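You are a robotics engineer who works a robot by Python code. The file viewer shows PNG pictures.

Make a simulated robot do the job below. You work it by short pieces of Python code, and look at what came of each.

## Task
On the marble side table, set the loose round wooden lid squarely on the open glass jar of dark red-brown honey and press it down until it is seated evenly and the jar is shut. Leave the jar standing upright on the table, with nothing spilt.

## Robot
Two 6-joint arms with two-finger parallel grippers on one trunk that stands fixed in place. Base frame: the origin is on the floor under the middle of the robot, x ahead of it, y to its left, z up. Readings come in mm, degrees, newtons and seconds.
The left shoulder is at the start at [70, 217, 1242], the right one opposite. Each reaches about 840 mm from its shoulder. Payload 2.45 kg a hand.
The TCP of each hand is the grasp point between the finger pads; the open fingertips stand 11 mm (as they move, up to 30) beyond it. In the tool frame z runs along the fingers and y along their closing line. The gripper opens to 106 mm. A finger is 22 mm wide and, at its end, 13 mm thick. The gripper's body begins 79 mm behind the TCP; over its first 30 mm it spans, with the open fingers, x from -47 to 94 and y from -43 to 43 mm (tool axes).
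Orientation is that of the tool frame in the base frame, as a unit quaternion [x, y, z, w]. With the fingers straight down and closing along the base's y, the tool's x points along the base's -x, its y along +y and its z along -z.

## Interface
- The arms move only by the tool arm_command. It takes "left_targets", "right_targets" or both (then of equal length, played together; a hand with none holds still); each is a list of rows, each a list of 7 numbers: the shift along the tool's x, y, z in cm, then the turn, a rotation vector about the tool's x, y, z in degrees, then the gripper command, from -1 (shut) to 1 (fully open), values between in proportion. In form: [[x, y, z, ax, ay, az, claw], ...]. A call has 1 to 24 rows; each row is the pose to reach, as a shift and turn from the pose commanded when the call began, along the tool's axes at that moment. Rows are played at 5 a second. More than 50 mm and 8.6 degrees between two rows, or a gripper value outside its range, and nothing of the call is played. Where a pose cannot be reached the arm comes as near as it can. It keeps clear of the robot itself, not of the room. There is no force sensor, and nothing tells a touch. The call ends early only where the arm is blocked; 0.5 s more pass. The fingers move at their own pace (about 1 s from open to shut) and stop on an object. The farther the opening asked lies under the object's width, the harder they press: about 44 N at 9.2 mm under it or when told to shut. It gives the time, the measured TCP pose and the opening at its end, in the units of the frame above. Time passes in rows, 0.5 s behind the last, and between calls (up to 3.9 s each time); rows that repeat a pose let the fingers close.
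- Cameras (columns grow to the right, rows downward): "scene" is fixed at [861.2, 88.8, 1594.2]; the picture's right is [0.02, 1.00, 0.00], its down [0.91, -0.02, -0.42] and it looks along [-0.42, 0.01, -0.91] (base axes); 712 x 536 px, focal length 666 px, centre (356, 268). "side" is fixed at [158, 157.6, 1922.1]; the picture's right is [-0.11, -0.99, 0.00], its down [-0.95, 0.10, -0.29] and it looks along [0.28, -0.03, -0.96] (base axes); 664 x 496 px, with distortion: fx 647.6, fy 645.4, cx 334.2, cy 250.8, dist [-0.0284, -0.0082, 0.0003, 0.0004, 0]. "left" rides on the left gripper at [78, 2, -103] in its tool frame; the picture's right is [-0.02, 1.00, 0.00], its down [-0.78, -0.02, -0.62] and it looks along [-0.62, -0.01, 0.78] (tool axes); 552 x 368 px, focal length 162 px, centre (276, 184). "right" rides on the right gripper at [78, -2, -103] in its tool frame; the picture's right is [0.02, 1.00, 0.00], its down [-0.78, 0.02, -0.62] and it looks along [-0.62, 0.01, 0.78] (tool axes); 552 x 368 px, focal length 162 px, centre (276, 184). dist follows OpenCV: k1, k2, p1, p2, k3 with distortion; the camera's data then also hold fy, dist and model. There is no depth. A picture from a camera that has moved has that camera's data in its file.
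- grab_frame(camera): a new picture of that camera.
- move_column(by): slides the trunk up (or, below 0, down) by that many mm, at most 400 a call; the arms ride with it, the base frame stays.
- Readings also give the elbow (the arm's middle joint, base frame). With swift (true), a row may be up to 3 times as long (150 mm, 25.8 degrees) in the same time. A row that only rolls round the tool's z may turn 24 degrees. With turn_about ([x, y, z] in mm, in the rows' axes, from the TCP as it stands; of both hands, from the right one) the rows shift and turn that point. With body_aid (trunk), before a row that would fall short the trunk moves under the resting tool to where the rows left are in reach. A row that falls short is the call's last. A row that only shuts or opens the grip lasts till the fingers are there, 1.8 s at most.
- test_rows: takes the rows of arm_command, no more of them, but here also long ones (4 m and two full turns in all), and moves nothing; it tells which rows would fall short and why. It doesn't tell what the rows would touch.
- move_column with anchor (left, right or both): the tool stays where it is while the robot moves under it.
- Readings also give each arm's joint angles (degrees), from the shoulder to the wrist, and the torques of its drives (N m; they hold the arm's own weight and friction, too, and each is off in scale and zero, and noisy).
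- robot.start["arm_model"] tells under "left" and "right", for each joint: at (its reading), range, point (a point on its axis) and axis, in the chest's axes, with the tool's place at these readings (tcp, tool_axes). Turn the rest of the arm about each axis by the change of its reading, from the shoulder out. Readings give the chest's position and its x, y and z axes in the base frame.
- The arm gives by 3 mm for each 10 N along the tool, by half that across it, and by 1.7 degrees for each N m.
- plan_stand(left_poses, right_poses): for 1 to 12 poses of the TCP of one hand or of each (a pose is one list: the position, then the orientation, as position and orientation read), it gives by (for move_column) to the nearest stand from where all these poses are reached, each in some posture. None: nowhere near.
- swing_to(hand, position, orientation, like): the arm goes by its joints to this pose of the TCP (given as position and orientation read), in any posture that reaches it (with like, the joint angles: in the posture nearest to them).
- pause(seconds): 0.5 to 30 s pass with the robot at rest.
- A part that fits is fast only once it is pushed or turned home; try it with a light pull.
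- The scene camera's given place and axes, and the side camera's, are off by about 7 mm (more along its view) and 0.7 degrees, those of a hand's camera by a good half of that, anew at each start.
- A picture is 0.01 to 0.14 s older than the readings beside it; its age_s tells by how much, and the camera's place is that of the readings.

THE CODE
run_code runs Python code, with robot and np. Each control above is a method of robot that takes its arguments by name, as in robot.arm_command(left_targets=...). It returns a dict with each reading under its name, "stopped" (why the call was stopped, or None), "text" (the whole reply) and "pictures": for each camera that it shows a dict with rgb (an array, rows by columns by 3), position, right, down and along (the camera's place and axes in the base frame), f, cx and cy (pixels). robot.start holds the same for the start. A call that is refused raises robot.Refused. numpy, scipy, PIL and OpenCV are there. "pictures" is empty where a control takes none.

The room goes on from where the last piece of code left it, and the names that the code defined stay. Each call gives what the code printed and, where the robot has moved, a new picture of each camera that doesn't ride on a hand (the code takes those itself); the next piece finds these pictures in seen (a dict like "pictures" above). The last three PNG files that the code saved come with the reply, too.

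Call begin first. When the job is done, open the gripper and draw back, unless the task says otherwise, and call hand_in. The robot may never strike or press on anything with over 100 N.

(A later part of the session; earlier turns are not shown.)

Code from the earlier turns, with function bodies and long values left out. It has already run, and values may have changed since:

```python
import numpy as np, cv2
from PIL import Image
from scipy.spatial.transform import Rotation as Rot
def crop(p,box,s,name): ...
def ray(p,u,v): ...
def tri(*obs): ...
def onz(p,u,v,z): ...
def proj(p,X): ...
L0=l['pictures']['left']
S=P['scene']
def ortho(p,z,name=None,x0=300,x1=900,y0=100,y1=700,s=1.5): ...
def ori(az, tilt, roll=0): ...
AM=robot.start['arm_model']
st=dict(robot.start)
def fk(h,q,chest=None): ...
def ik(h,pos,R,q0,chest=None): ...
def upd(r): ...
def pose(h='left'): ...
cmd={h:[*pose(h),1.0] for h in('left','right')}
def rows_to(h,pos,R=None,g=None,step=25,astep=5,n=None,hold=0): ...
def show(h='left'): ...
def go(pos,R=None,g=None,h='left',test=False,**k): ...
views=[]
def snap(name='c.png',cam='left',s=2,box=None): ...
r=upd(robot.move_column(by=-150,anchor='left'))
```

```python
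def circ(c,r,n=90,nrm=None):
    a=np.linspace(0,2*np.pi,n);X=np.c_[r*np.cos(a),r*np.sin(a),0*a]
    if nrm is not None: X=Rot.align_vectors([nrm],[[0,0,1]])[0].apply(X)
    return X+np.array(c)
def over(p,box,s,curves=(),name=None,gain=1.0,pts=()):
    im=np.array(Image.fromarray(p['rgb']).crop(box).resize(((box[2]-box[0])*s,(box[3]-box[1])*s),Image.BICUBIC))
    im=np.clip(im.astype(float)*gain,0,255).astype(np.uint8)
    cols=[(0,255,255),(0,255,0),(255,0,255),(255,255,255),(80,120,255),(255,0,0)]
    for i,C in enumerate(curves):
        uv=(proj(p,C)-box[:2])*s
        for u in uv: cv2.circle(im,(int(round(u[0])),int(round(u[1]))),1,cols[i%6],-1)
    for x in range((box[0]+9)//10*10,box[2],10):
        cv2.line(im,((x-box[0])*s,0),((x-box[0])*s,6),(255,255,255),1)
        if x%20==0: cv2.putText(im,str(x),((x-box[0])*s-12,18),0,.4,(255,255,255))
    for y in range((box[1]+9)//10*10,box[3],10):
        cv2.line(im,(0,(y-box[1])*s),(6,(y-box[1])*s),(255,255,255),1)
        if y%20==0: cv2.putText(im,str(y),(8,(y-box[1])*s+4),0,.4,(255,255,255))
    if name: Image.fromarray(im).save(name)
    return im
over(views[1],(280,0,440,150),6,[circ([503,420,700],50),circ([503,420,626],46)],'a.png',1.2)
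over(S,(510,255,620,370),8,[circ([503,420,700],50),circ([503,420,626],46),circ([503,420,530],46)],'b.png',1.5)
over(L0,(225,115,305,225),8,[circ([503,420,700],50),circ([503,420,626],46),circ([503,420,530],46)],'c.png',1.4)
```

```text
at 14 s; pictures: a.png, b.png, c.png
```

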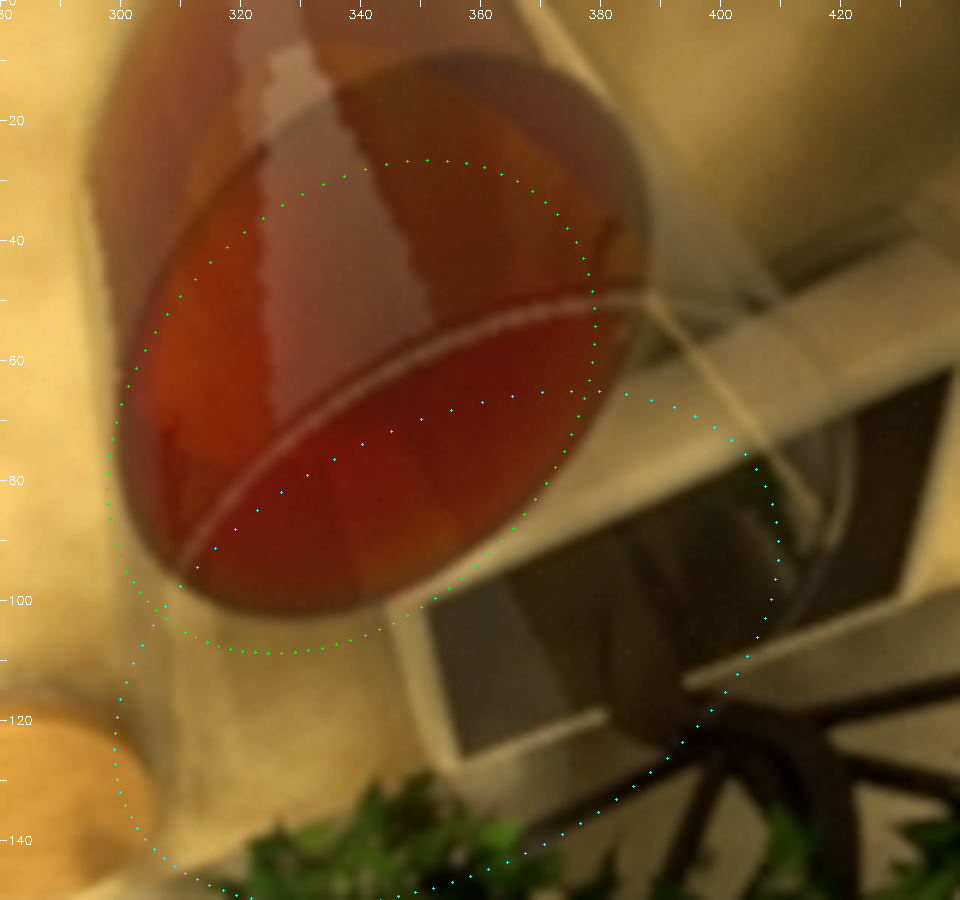

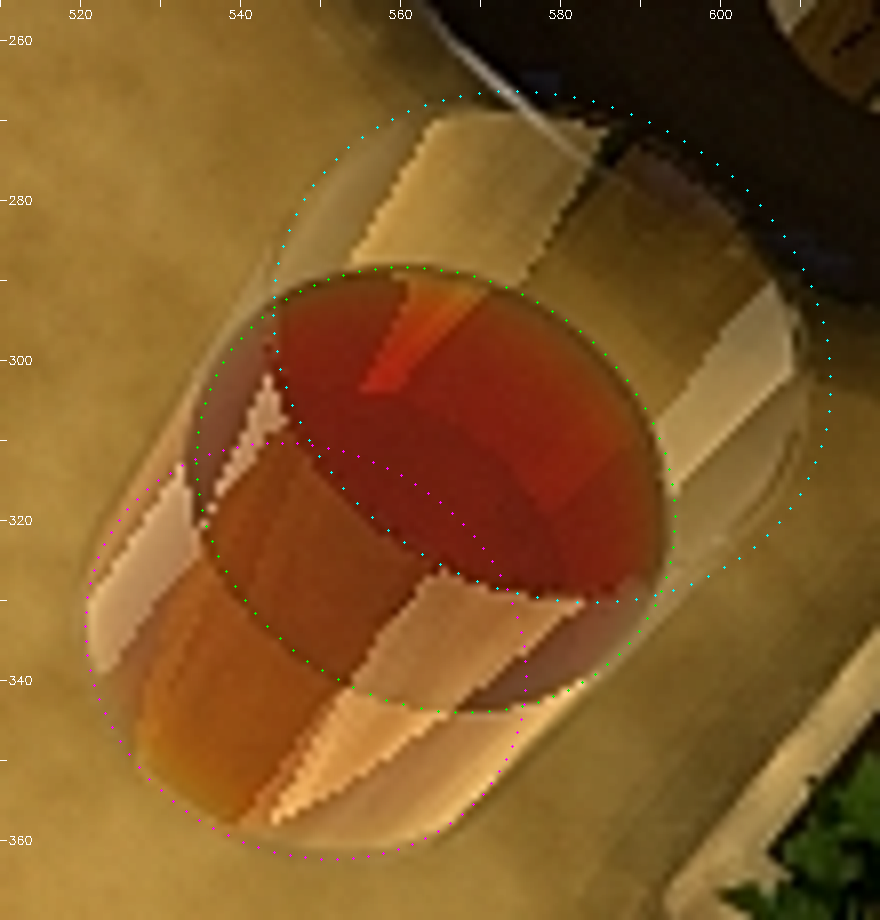

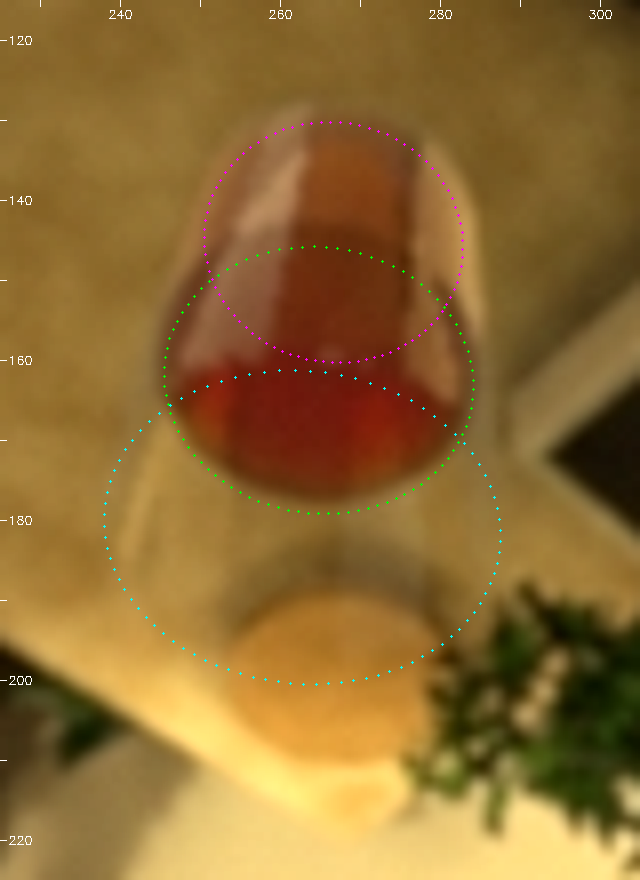

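```python
S1=seen['scene'];D1=seen['side']
fixed=[(seen['scene'],seen['side'],pose())]
def snapc(name,**k):
    v=snap(name,**k);v['cmd']=(cmd['left'][0].copy(),cmd['left'][1]);v['q']=list(st['left_joint angles']);v['chest']=list(st['chest position']);return v
views[1]['cmd']=(cmd['left'][0].copy(),cmd['left'][1])
for pos,R in (([470,410,770],ori(0,25)),([540,415,770],ori(0,18)),([600,340,760],ori(20,15))):
    print(ik('left',np.array(pos),R,st['left_joint angles']))
go([470,410,770],ori(0,25),step=15,hold=1);snapc('a.png')
go([540,415,770],ori(0,18),step=15,hold=1);snapc('b.png')
go([600,340,760],ori(20,15),step=15,hold=1);snapc('c.png')
```

```text
(array([  1.82,  89.99,   0.  , 115.76,  79.86, -72.96,  27.58]), np.float64(18.255742615575524))
(array([  31.14,   45.44,    0.  ,   98.5 ,   47.26, -109.  ,    6.42]), np.float64(1.3161615479556524e-13))
(array([  42.69,   18.56,    0.  ,   88.21,   13.01, -115.  ,   16.37]), np.float64(7.900497471343432))
left t 15.6 pos [488.  387.3 770. ] err [ 18.  -22.7   0. ] rot err [ 0.14 -0.09  5.2 ] w 106.0 
  q [1.1, 90.1, 0.0, 120.1, 75.4, -70.6, 37.8] tq [8.07, 11.05, -0.44, 0.53, -0.27, 0.46, -0.07] chest z 960.5 stopped None
clock: 15.6
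left_position: [488.0, 387.3, 770.0]
left_orientation: [-0.044, 0.975, 0.011, 0.217]
left_width: 106.0
left_joint angles: [1.1, 90.1, 0.0, 120.1, 75.4, -70.6, 37.8]
left_joint torques: [8.07, 11.05, -0.44, 0.53, -0.27, 0.46, -0.07]
left_elbow: [99.4, 512.6, 962.2]
left hand out of reach, approached as far as the arm can: row 5 (row 5: the arm can't take that pose from this posture; short by 14.0 mm and 3.0 degrees)
right_position: [618.3, -171.9, 902.4]
right_orientation: [-0.15, 0.852, 0.087, 0.493]
right_width: 105.9
right_joint angles: [35.8, 6.6, 0.0, 117.3, 23.4, -93.0, -6.1]
right_joint torques: [10.35, 0.64, 0.22, 4.01, 0.03, 0.93, 0.02]
right_elbow: [266.2, -249.5, 739.3]
left joints allow a turn about the tool's z of: [210.0, -130.0]
trunk travel left (down, up): [-434.0, 506.0]
chest position: [2.9, 1.2, 960.5]
chest axes: [[1.0, 0.0, -0.0026], [0.0, 1.0, -0.001], [0.0026, 0.001, 1.0]]
view 2 left [373.7 377.8 830.4]
left t 17.3 pos [555.1 400.1 769.4] err [ 15.1 -14.9  -0.6] rot err [-0.4   0.15  4.7 ] w 106.0 
  q [34.4, 39.0, 0.0, 97.8, 39.5, -112.5, 9.4] tq [13.92, 7.35, -0.28, 6.38, -0.06, 0.38, -0.02] chest z 961.7 stopped None
clock: 17.3
left_position: [555.1, 400.1, 769.4]
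left_orientation: [-0.041, 0.987, 0.003, 0.155]
left_width: 106.0
left_joint angles: [34.4, 39.0, 0.0, 97.8, 39.5, -112.5, 9.4]
left_joint torques: [13.92, 7.35, -0.28, 6.38, -0.06, 0.38, -0.02]
left_elbow: [223.4, 403.6, 790.2]
right_position: [618.4, -172.0, 902.0]
right_orientation: [-0.15, 0.853, 0.087, 0.493]
right_width: 105.9
right_joint angles: [35.8, 6.6, 0.0, 117.4, 23.3, -93.1, -6.0]
right_joint torques: [10.49, 1.52, 0.43, 4.36, 0.1, 0.93, 0.01]
right_elbow: [269.2, -250.3, 739.0]
left joints allow a turn about the tool's z of: [180.0, -160.0]
trunk travel left (down, up): [-434.0, 506.0]
chest position: [3.7, -0.3, 961.7]
chest axes: [[1.0, 0.0, -0.0033], [0.0, 1.0, -0.0008], [0.0033, 0.0008, 1.0]]
view 3 left [450.8 393.1 844.3]
left t 18.6 pos [585.2 369.9 764.1] err [-14.8  29.9   4.1] rot err [ 0.34 -2.1  -6.56] w 106.0 
  q [39.9, 26.5, 0.0, 92.6, 22.9, -115.4, 12.4] tq [16.16, 5.29, -0.26, 6.59, -0.12, 0.3, -0.02] chest z 961.7 stopped None
clock: 18.6
left_position: [585.2, 369.9, 764.1]
left_orientation: [-0.116, 0.982, 0.015, 0.148]
left_width: 106.0
left_joint angles: [39.9, 26.5, 0.0, 92.6, 22.9, -115.4, 12.4]
left_joint torques: [16.16, 5.29, -0.26, 6.59, -0.12, 0.3, -0.02]
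left_elbow: [264.6, 348.0, 776.1]
left hand out of reach, approached as far as the arm can: row 4 (row 4: joint 5 at its end (1 is at the shoulder); short by 14.0 mm and 3.0 degrees)
right_position: [618.3, -172.4, 902.0]
right_orientation: [-0.149, 0.852, 0.087, 0.494]
right_width: 105.9
right_joint angles: [35.7, 6.6, 0.0, 117.4, 23.4, -93.1, -6.0]
right_joint torques: [10.8, 1.83, 0.2, 4.22, 0.11, 0.91, 0.04]
right_elbow: [269.2, -250.3, 739.0]
left joints allow a turn about the tool's z of: [180.0, -160.0]
trunk travel left (down, up): [-434.0, 506.0]
chest position: [3.8, -0.4, 961.7]
chest axes: [[1.0, 0.0, -0.0033], [0.0, 1.0, -0.0006], [0.0033, 0.0006, 1.0]]
view 4 left [483.7 347.4 839.6]
at 19 s; pictures: scene, side, a.png, b.png, c.png
```

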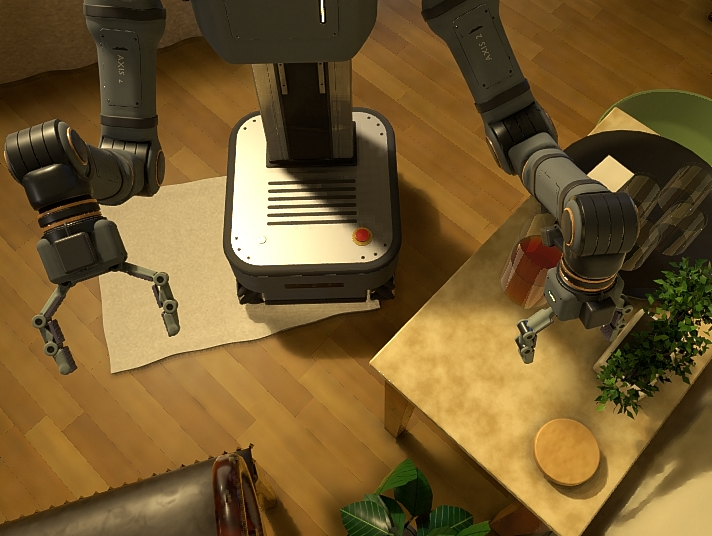

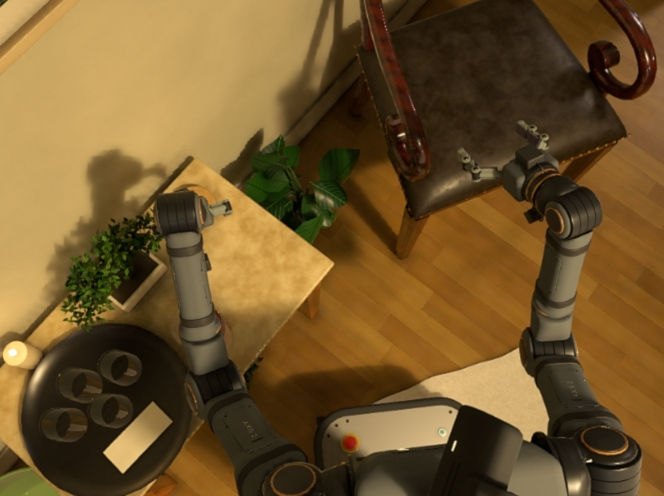

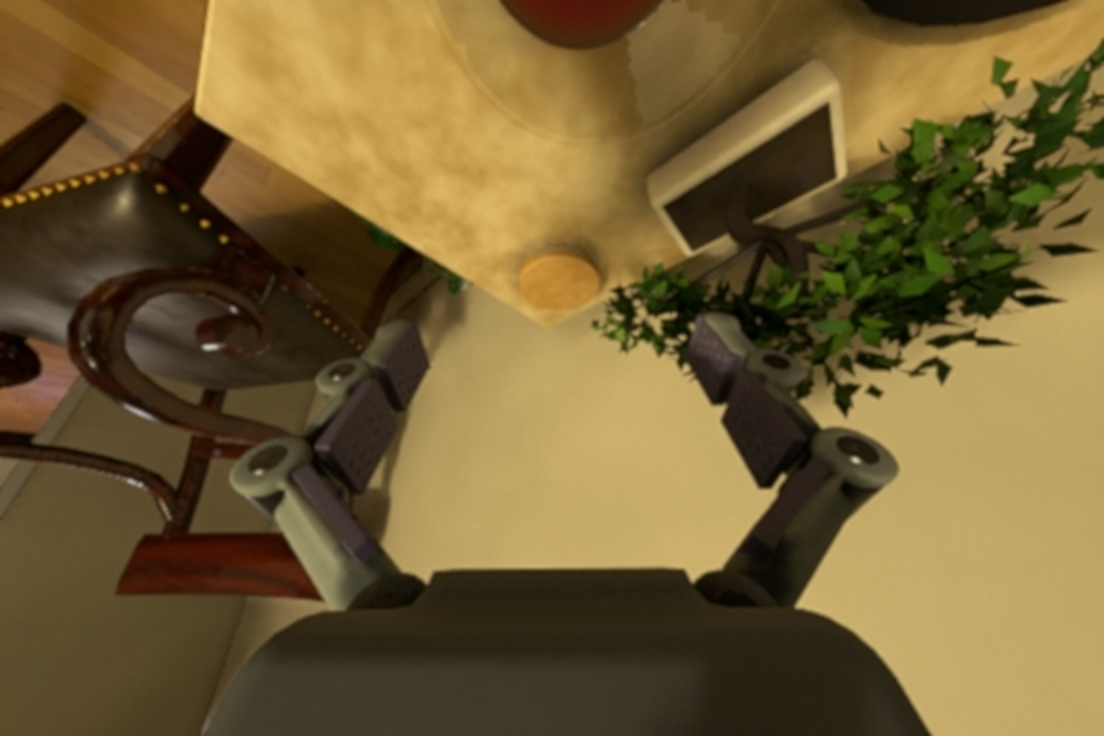

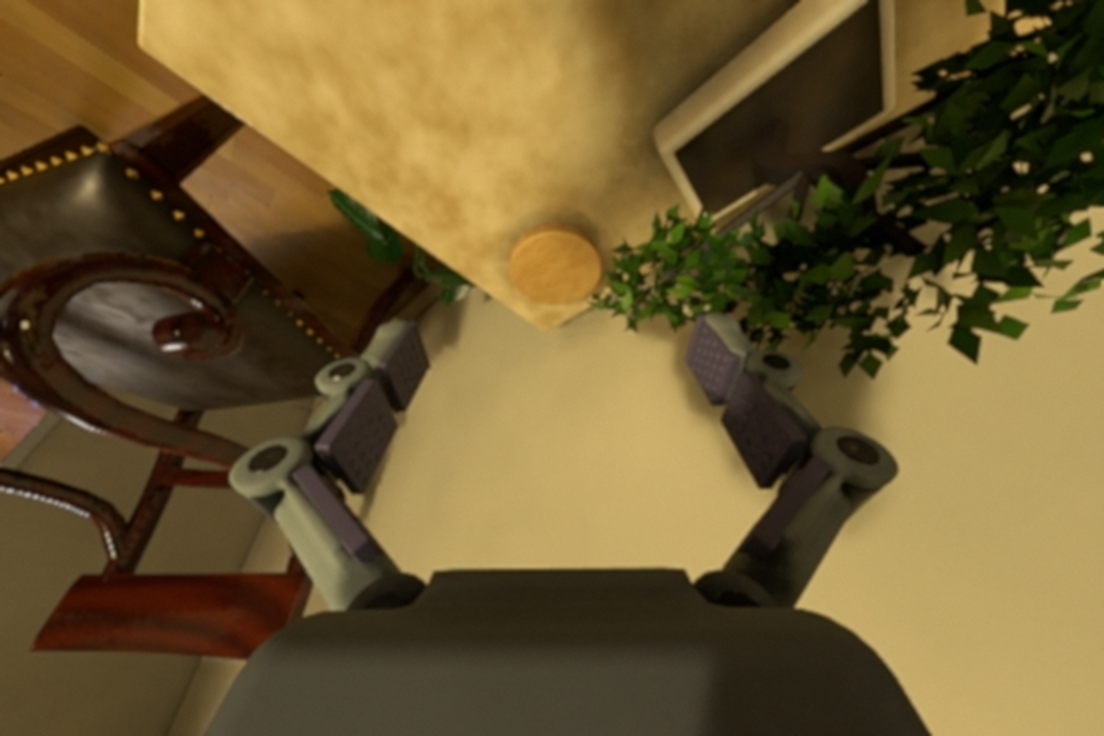

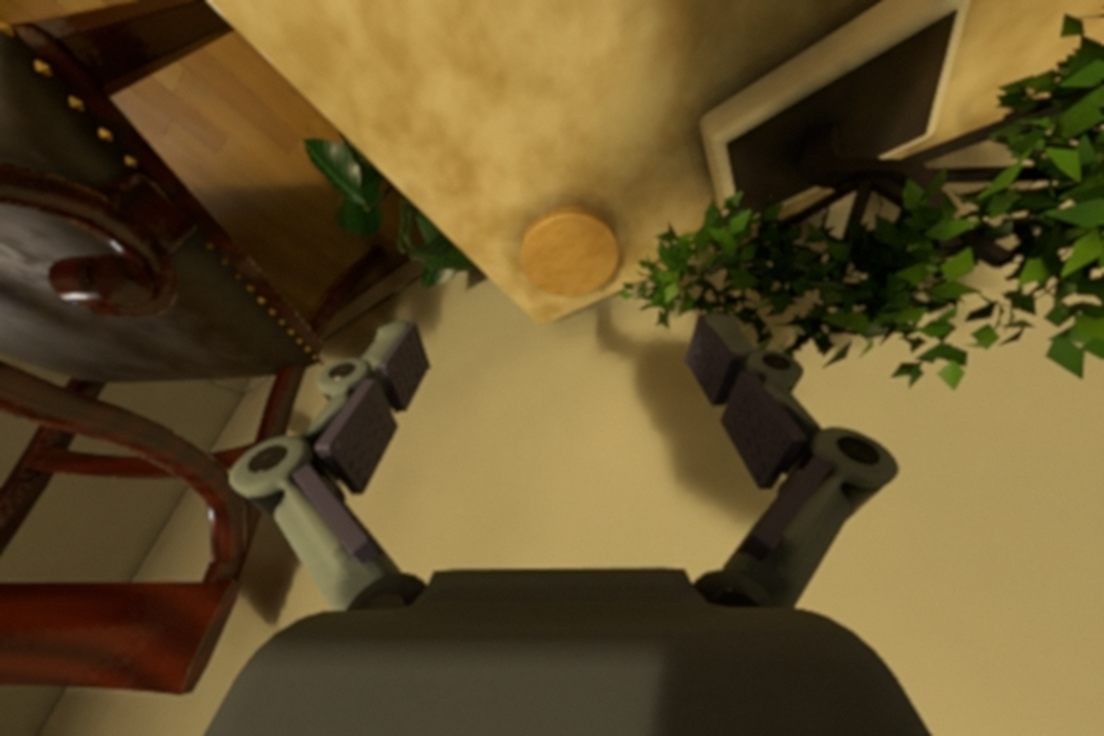

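```python
S2=seen['scene'];D2=seen['side']
a=over(S1,(470,180,650,380),4,[],None,1.3);b=over(S2,(470,180,650,380),4,[],None,1.3)
Image.fromarray(np.hstack([a,b])).save('a.png')
over(views[2],(180,0,440,130),4,[],'b.png',1.1)
a=over(D1,(140,240,280,400),5,[],None,1.3);b=over(D2,(140,240,280,400),5,[],None,1.3)
Image.fromarray(np.hstack([a,b])).save('c.png')
for z in (690,700,710,720): print(z,onz(views[2],295,70,z))
print(onz(views[2],290,23,626))
print(r.keys())
```

```text
690 [448.14 399.94 690.  ]
700 [442.84 398.37 700.  ]
710 [437.54 396.79 710.  ]
720 [432.23 395.21 720.  ]
[441.49 398.1  626.  ]
dict_keys(['stopped', 'text', 'clock', 'left_position', 'left_orientation', 'left_width', 'left_joint angles', 'left_joint torques', 'left_elbow', 'right_position', 'right_orientation', 'right_width', 'right_joint angles', 'right_joint torques', 'right_elbow', 'trunk travel left (down, up)', 'chest position', 'chest axes', 'pictures'])
at 19 s; pictures: a.png, b.png, c.png
```

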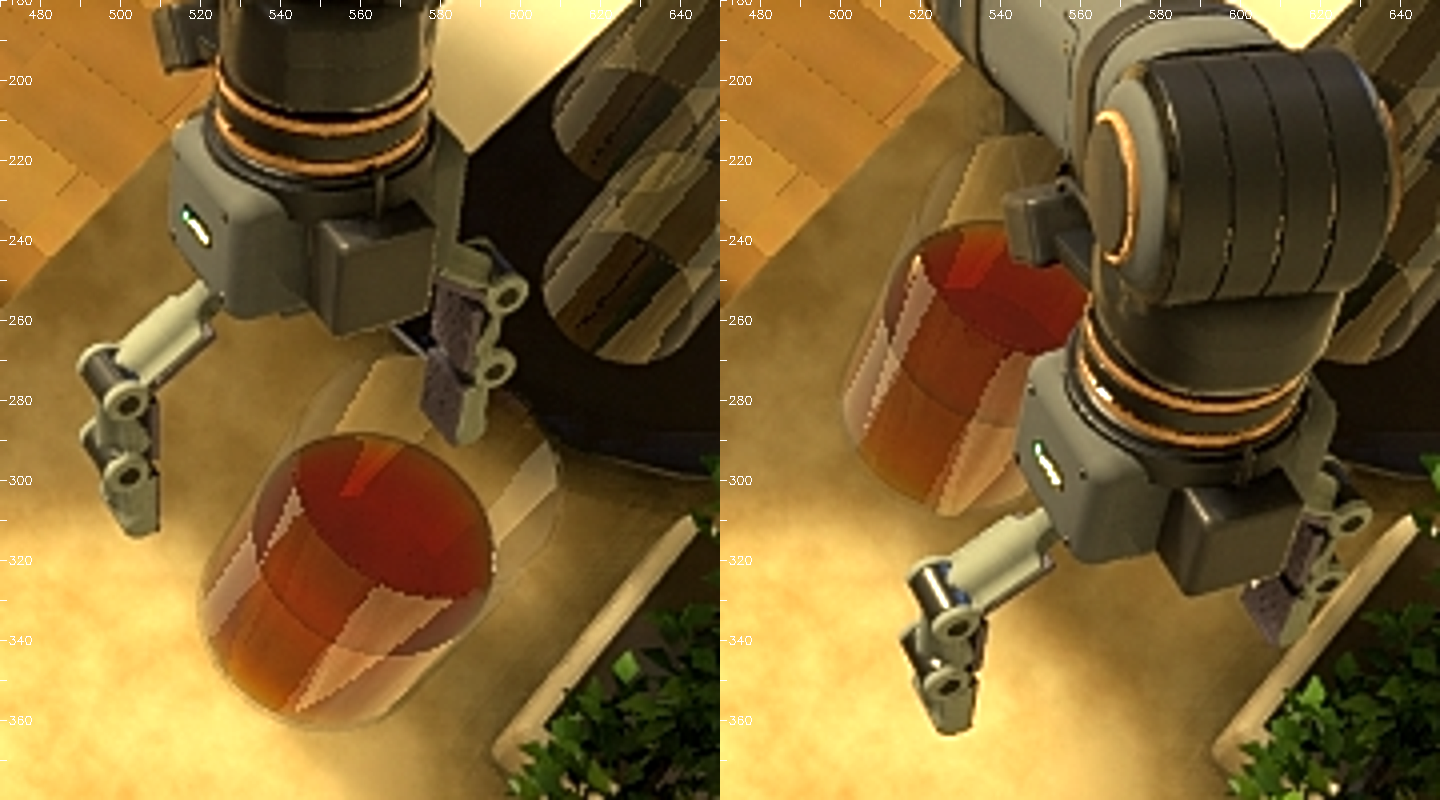

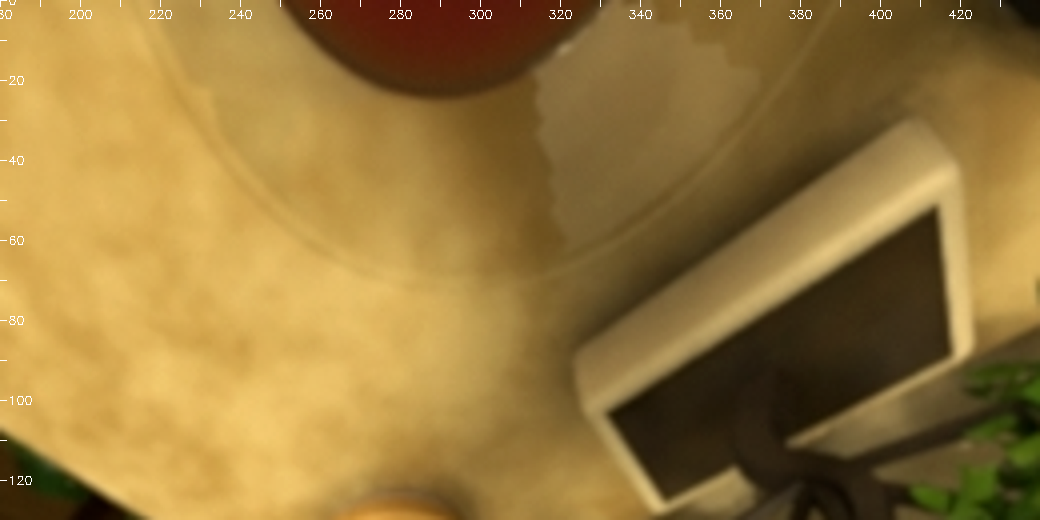

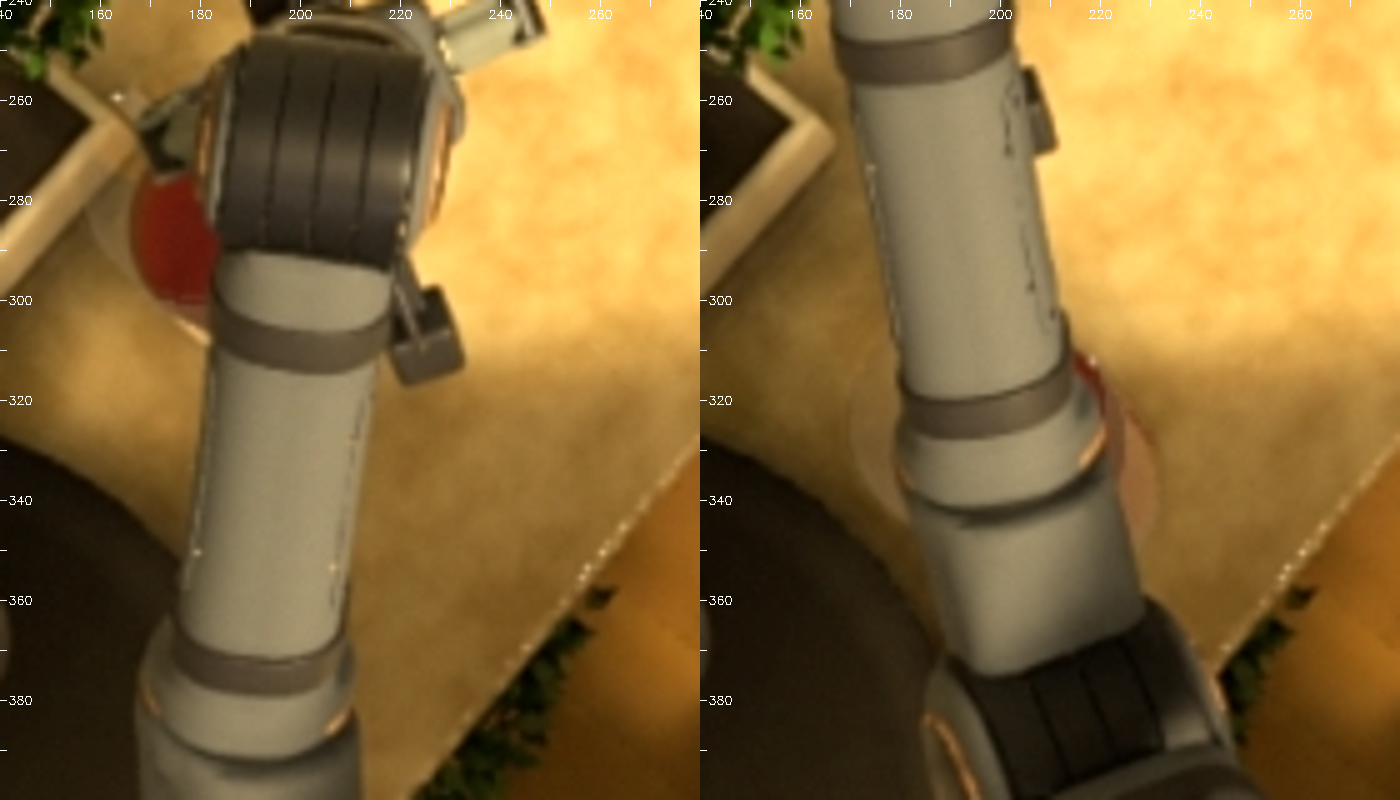

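```python
qa=np.array([23.9,37.8,0,117.9,34.7,-113.1,29.1]);qb=np.array([1.1,90.1,0,120.1,75.4,-70.6,37.8])
print('joint-space path of that move',[fk('left',qa+(qb-qa)*s)[0][-1].round(0).tolist() for s in(0,.25,.5,.75,1)])
def check(h,pos,R,n,verbose=False):
    p0,R0,_=cmd[h];q=np.array(st[h+'_joint angles'],float);rv=(R0.inv()*R).as_rotvec();worst=0;emax=0;mar=999
    rg=np.array(AM[h]['range']);idx=[0,1,3,4,5,6]
    q,_=ik(h,p0,R0,q)
    for i in range(1,n+1):
        q2,e=ik(h,p0+(pos-p0)*i/n,R0*Rot.from_rotvec(rv*i/n),q);worst=max(worst,np.abs(q2-q).max());emax=max(emax,e);q=q2
        mar=min(mar,(q-rg[:,0])[idx].min(),(rg[:,1]-q)[idx].min())
    pts=fk(h,q)[0]
    print('plan: q',q.round(0),'step',round(worst,1),'err',round(emax,1),'margin',round(mar,1),'elbow',pts[3].round(0),'wrist',pts[5].round(0))
    return worst<6 and emax<.5 and mar>0.3 and q[1]<62
def go(pos,R=None,g=None,h='left',test=False,force=False,**k):
    rows,p,R,g=rows_to(h,pos,R,g,**k)
    ok=check(h,p,R,len(rows)-k.get('hold',0))
    t=robot.test_rows(**{h+'_targets':rows})['text']
    if test: print(len(rows),ok,t);return
    if not((ok or force) and t.startswith('every row')): raise RuntimeError('guard: '+t)
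    r=upd(robot.arm_command(**{h+'_targets':rows}))
    cmd[h]=[p,R,g];show(h)
    if r['stopped'] or np.linalg.norm(pose(h)[0]-p)>6 or 'out of reach' in r['text']: print(r['text']);raise RuntimeError('off plan')
    return r
def column(by,anchor=None):
    z0=st['chest position'][2]
    r=upd(robot.move_column(by=by,**({'anchor':anchor} if anchor else {})))
    for h in cmd:
        if anchor!=h: cmd[h][0]=cmd[h][0]+[0,0,by]
    print('column',st['chest position'][2]-z0,r['stopped']);show()
cmd['left'][0],cmd['left'][1]=pose()
column(200)
```

```text
joint-space path of that move [[514.0, 344.0, 774.0], [510.0, 372.0, 769.0], [502.0, 388.0, 769.0], [493.0, 392.0, 771.0], [485.0, 385.0, 772.0]]
column 197.70000000000005 None
left t 21.8 pos [584.  369.8 963. ] err [-1.2 -0.1 -1.1] rot err [-0.13  0.1  -0.02] w 106.0 
  q [40.0, 26.6, 0.0, 92.7, 23.1, -115.6, 12.5] tq [15.89, 5.75, -0.37, 7.16, 0.01, 0.33, 0.03] chest z 1159.4 stopped None
at 22 s; pictures: scene, side
```

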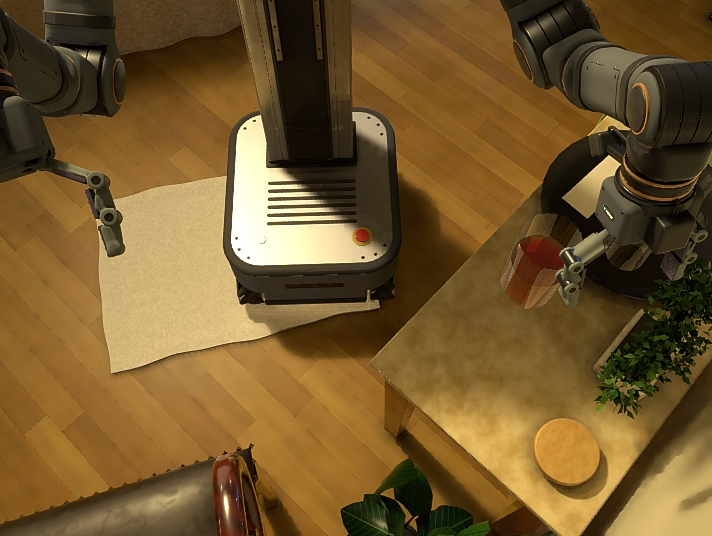

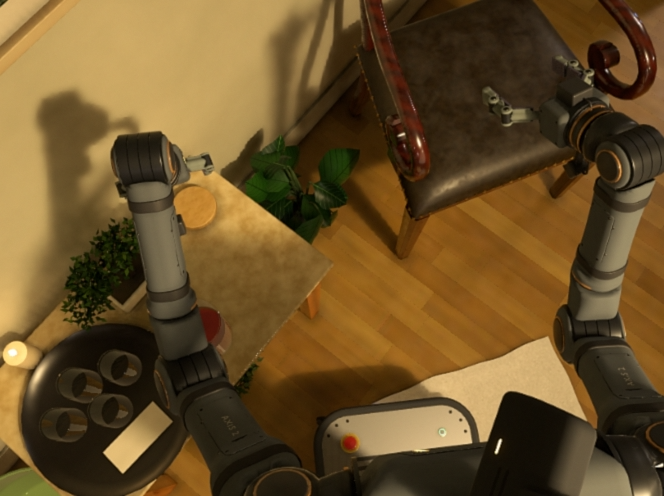

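```python
S3=seen['scene'];D3=seen['side']
a=over(S,(470,120,712,440),3,[],None,1.4);b=over(S3,(470,120,712,440),3,[],None,1.4)
Image.fromarray(np.hstack([a,b])).save('a.png')
a=over(D1,(0,200,280,496),3,[],None,1.1);b=over(D3,(0,200,280,496),3,[],None,1.1)
Image.fromarray(np.hstack([a,b])).save('b.png')
for pos,R in (([470,300,900],ori(25,20)),([440,300,860],ori(30,10)),([430,330,860],ori(15,5)),([400,330,830],ori(15,0)),([380,300,800],ori(30,10))):
    go(pos,R,step=10,astep=3,test=True)
```

```text
plan: q [  11.   26.    0.  125.   20. -115.   36.] step 2.8 err 6.7 margin 0.0 elbow [151. 345. 903.] wrist [ 397.  274. 1100.]
15 False left hand would fall short: row 4, 5, 6, 7, 8, 9, 10, 11, 12, 13, 14, 15 (row 4: joint 5 at its end (1 is at the shoulder); short by 11.0 mm and 1.0 degrees; the last pose is in reach with the trunk moved by 50.0 mm; with body_aid the robot looks for a place from which the rows are in reach)
plan: q [   7.   31.    0.  123.   30. -115.   46.] step 2.1 err 9.9 margin 0.0 elbow [129. 367. 909.] wrist [ 399.  290. 1070.]
20 False left hand would fall short: row 2, 3, 4, 5, 6, 7, 8, 9, 10, 11, 12, 13, 14, 15, 16, 17, 18, 19, 20 (row 2: joint 5 at its end (1 is at the shoulder); short by 10.0 mm and 1.0 degrees; the last pose is in reach with the trunk moved by 50.0 mm; with body_aid the robot looks for a place from which the rows are in reach)
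plan: q [   8.   40.    0.  118.   44. -115.   34.] step 1.9 err 7.3 margin 0.0 elbow [130. 408. 939.] wrist [ 412.  325. 1076.]
20 False left hand would fall short: row 2, 3, 4, 5, 6, 7, 8, 9, 10, 11, 12, 13, 14, 15, 16 (row 2: joint 5 at its end (1 is at the shoulder); short by 10.0 mm and 1.0 degrees; another posture of the arm reaches the last pose; with body_aid the robot looks for a place from which the rows are in reach)
plan: q [   2.   43.    0.  119.   47. -112.   36.] step 1.9 err 7.5 margin 0.0 elbow [106. 418. 943.] wrist [ 400.  330. 1047.]
24 False left hand would fall short: row 2, 3, 4, 5, 6, 7, 8, 9, 10, 11, 12, 13, 14, 15, 16, 17 (row 2: joint 5 at its end (1 is at the shoulder); short by 10.0 mm and 1.0 degrees; another posture of the arm reaches the last pose; with body_aid the robot looks for a place from which the rows are in reach)
plan: q [ -10.   34.    0.  129.   29. -106.   50.] step 2.1 err 2.4 margin 0.0 elbow [ 57. 383. 913.] wrist [ 347.  281. 1014.]
Traceback (most recent call last):
  File "code14", line 8, in <module>
    go(pos,R,step=10,astep=3,test=True)
    ~~^^^^^^^^^^^^^^^^^^^^^^^^^^^^^^^^^
  File "code13", line 17, in go
    t=robot.test_rows(**{h+'_targets':rows})['text']
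      ~~~~~~~~~~~~~~~^^^^^^^^^^^^^^^^^^^^^^^
Refused: the rows must be a list of 1 to 24 entries
at 22 s; pictures: scene, side, a.png, b.png
```

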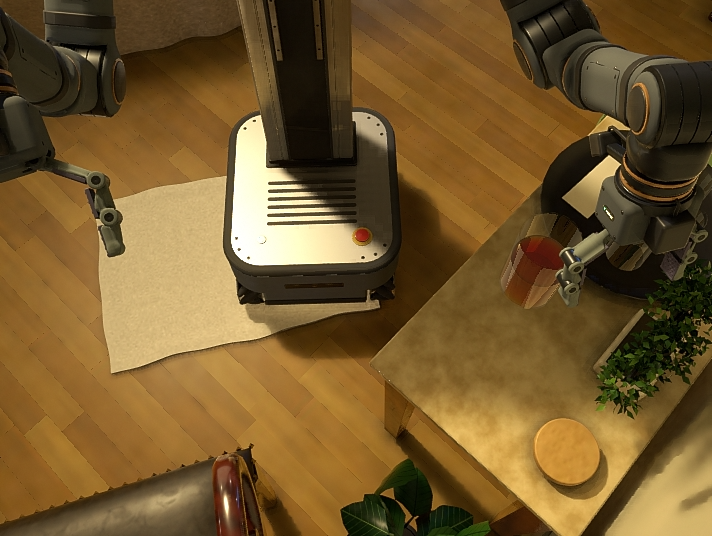

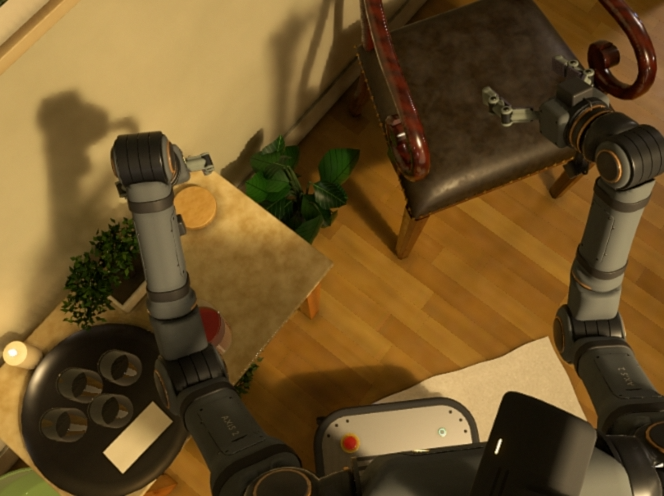

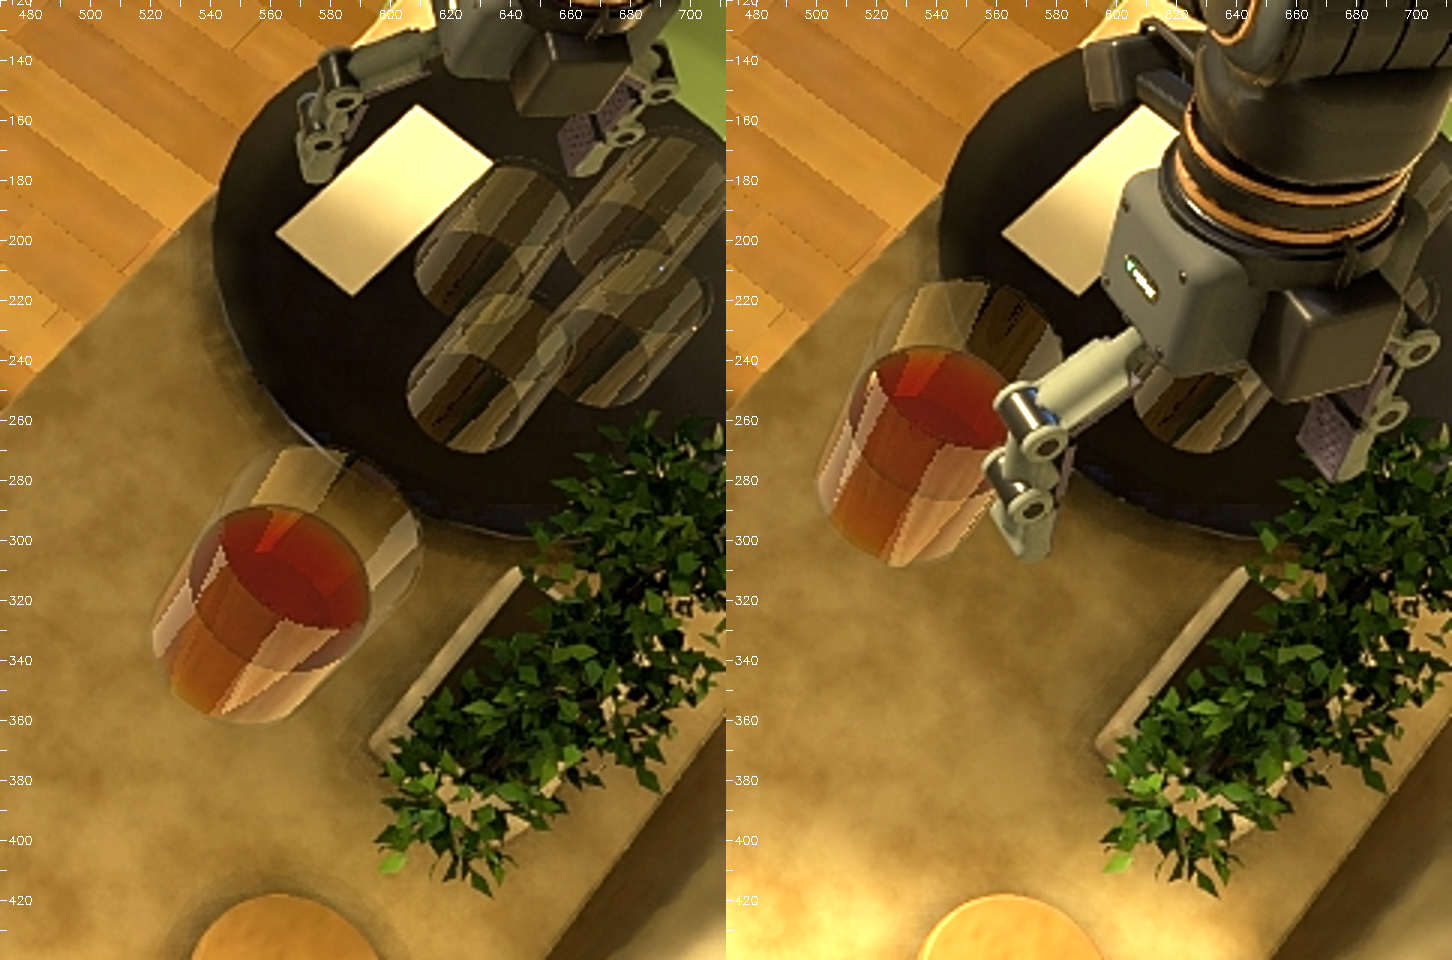

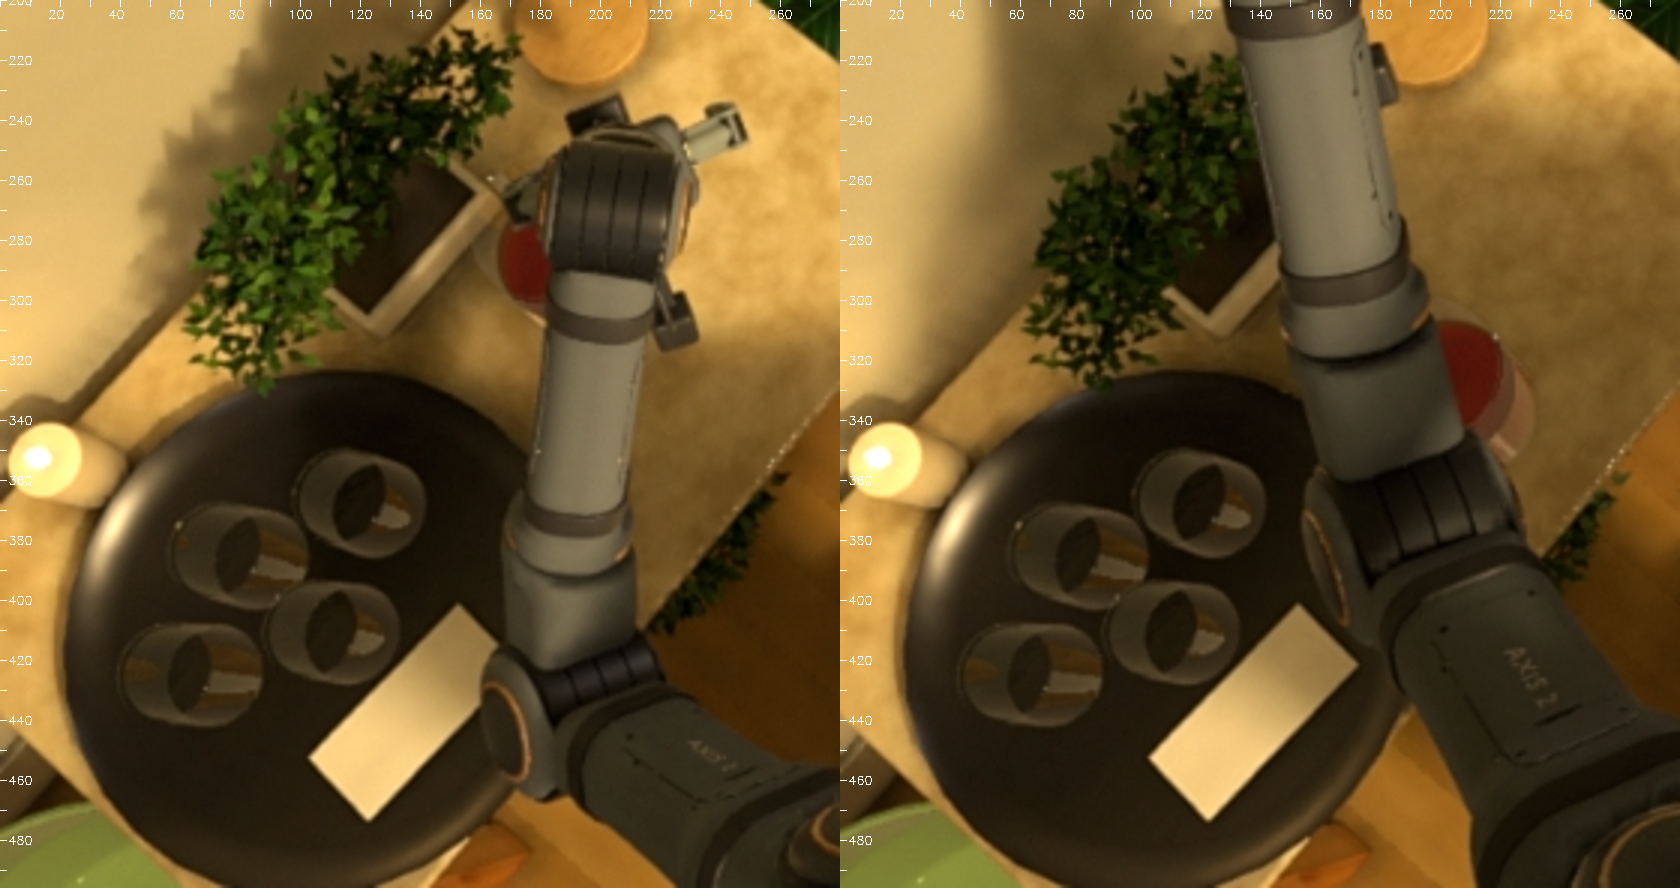

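```python
column(80,'left')
go([480,320,900],ori(15,12),step=10,astep=3,hold=1);snapc(None)
fixed.append((None,None,pose()))
go([390,340,830],ori(15,3),step=8,astep=3,hold=1);snapc('a.png')
```

```text
column 80.5 None
left t 23.7 pos [584.7 371.7 961.5] err [-0.5  1.8 -2.6] rot err [-0.01  0.11  0.  ] w 106.0 
  q [30.5, 25.9, 0.0, 91.3, 22.3, -104.9, 12.5] tq [14.99, 6.92, -0.1, 7.4, -0.02, 0.43, 0.01] chest z 1239.9 stopped None
plan: q [   9.   27.    0.  111.   25. -107.   24.] step 1.8 err 0.0 margin 7.7 elbow [143. 349. 983.] wrist [ 436.  308. 1112.]
left t 27.0 pos [479.7 320.3 900.2] err [-0.3  0.3  0.2] rot err [ 0.28 -0.12  0.05] w 106.0 
  q [8.9, 26.4, 0.0, 112.3, 24.1, -107.4, 23.7] tq [9.96, 5.43, -0.13, 7.35, 0.05, 0.2, 0.02] chest z 1239.9 stopped None
view 5 left [385.8 295.8 984.6]
plan: q [ -9.  40.   0. 115.  39. -98.  31.] step 1.2 err 0.0 margin 8.2 elbow [  65.  407. 1011.] wrist [ 379.  337. 1047.]
left t 30.6 pos [389.3 339.6 830.1] err [-0.7 -0.4  0.1] rot err [-0.03 -0.13 -0.05] w 106.0 
  q [-9.4, 40.7, 0.0, 115.7, 39.2, -97.4, 31.4] tq [6.33, 8.02, -0.39, 6.85, 0.11, 0.11, 0.07] chest z 1239.9 stopped None
view 6 left [309.  319.7 929. ]
at 31 s; pictures: scene, side, a.png
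```

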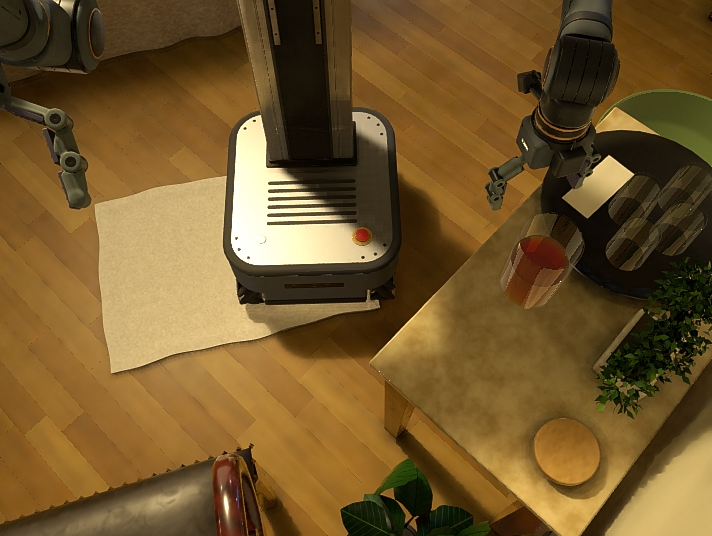

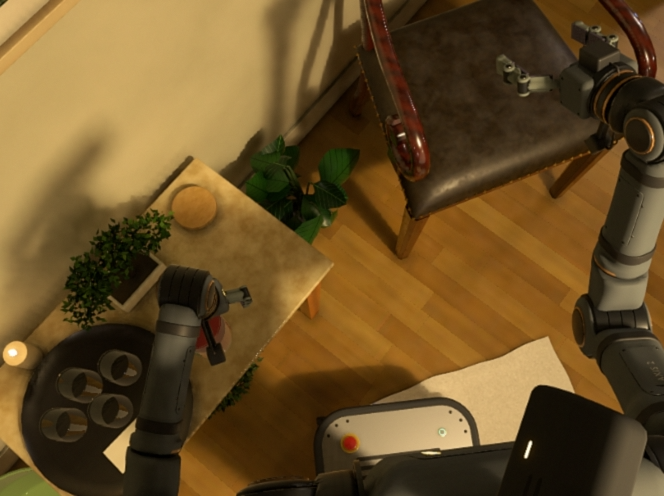

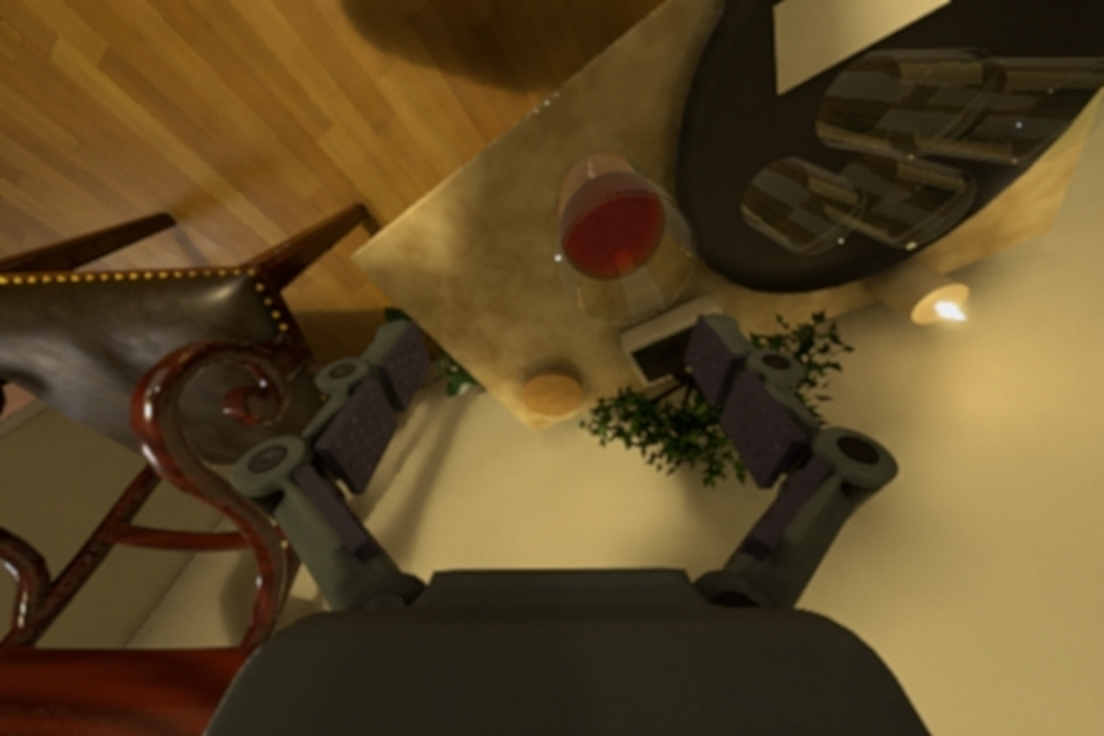

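```python
S4=seen['scene'];D4=seen['side']
go([380,370,775],ori(15,10),step=8,astep=3,hold=1);snapc('a.png')
go([350,285,775],ori(55,15),step=8,astep=3,hold=1);snapc('b.png')
go([430,250,735],ori(85,10),step=8,astep=3,hold=1);snapc('c.png')
```

```text
plan: q [-19.  44.   0. 111.  36. -78.  30.] step 2.6 err 0.0 margin 19.8 elbow [  29.  423. 1029.] wrist [344. 360. 989.]
left t 32.6 pos [380.5 372.  773.3] err [ 0.5  2.  -1.7] rot err [ 0.19  0.08 -0.1 ] w 106.0 
  q [-19.1, 43.9, 0.0, 111.4, 35.7, -78.0, 30.2] tq [4.37, 8.98, -0.3, 6.45, -0.1, 0.28, -0.01] chest z 1239.9 stopped None
view 7 left [289.6 349.2 860.8]
plan: q [-20.   9.   0. 121.  -5. -93.  58.] step 3.3 err 0.0 margin 22.2 elbow [ -4. 260. 954.] wrist [318. 239. 985.]
left t 35.9 pos [349.7 286.3 774.7] err [-0.3  1.3 -0.3] rot err [-0.18  0.27  0.01] w 106.0 
  q [-20.6, 8.9, 0.0, 121.4, -4.3, -92.8, 58.3] tq [3.57, 2.15, -0.39, 8.37, -0.29, 0.11, 0.03] chest z 1240.6 stopped None
view 8 left [289.4 203.6 854.4]
plan: q [  1.  -0.   0.  95. -10. -95.  84.] step 2.4 err 0.0 margin 19.8 elbow [103. 212. 944.] wrist [427. 212. 949.]
left t 39.0 pos [430.7 250.3 734. ] err [ 0.7  0.3 -1. ] rot err [-0.08  0.11  0.04] w 106.0 
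  q [0.3, -0.7, 0.0, 96.1, -10.7, -95.3, 83.9] tq [8.23, 0.82, -0.37, 8.75, -0.08, 0.11, 0.05] chest z 1240.3 stopped None
view 9 left [421.2 156.1 823.9]
at 39 s; pictures: scene, side, a.png, b.png, c.png
```

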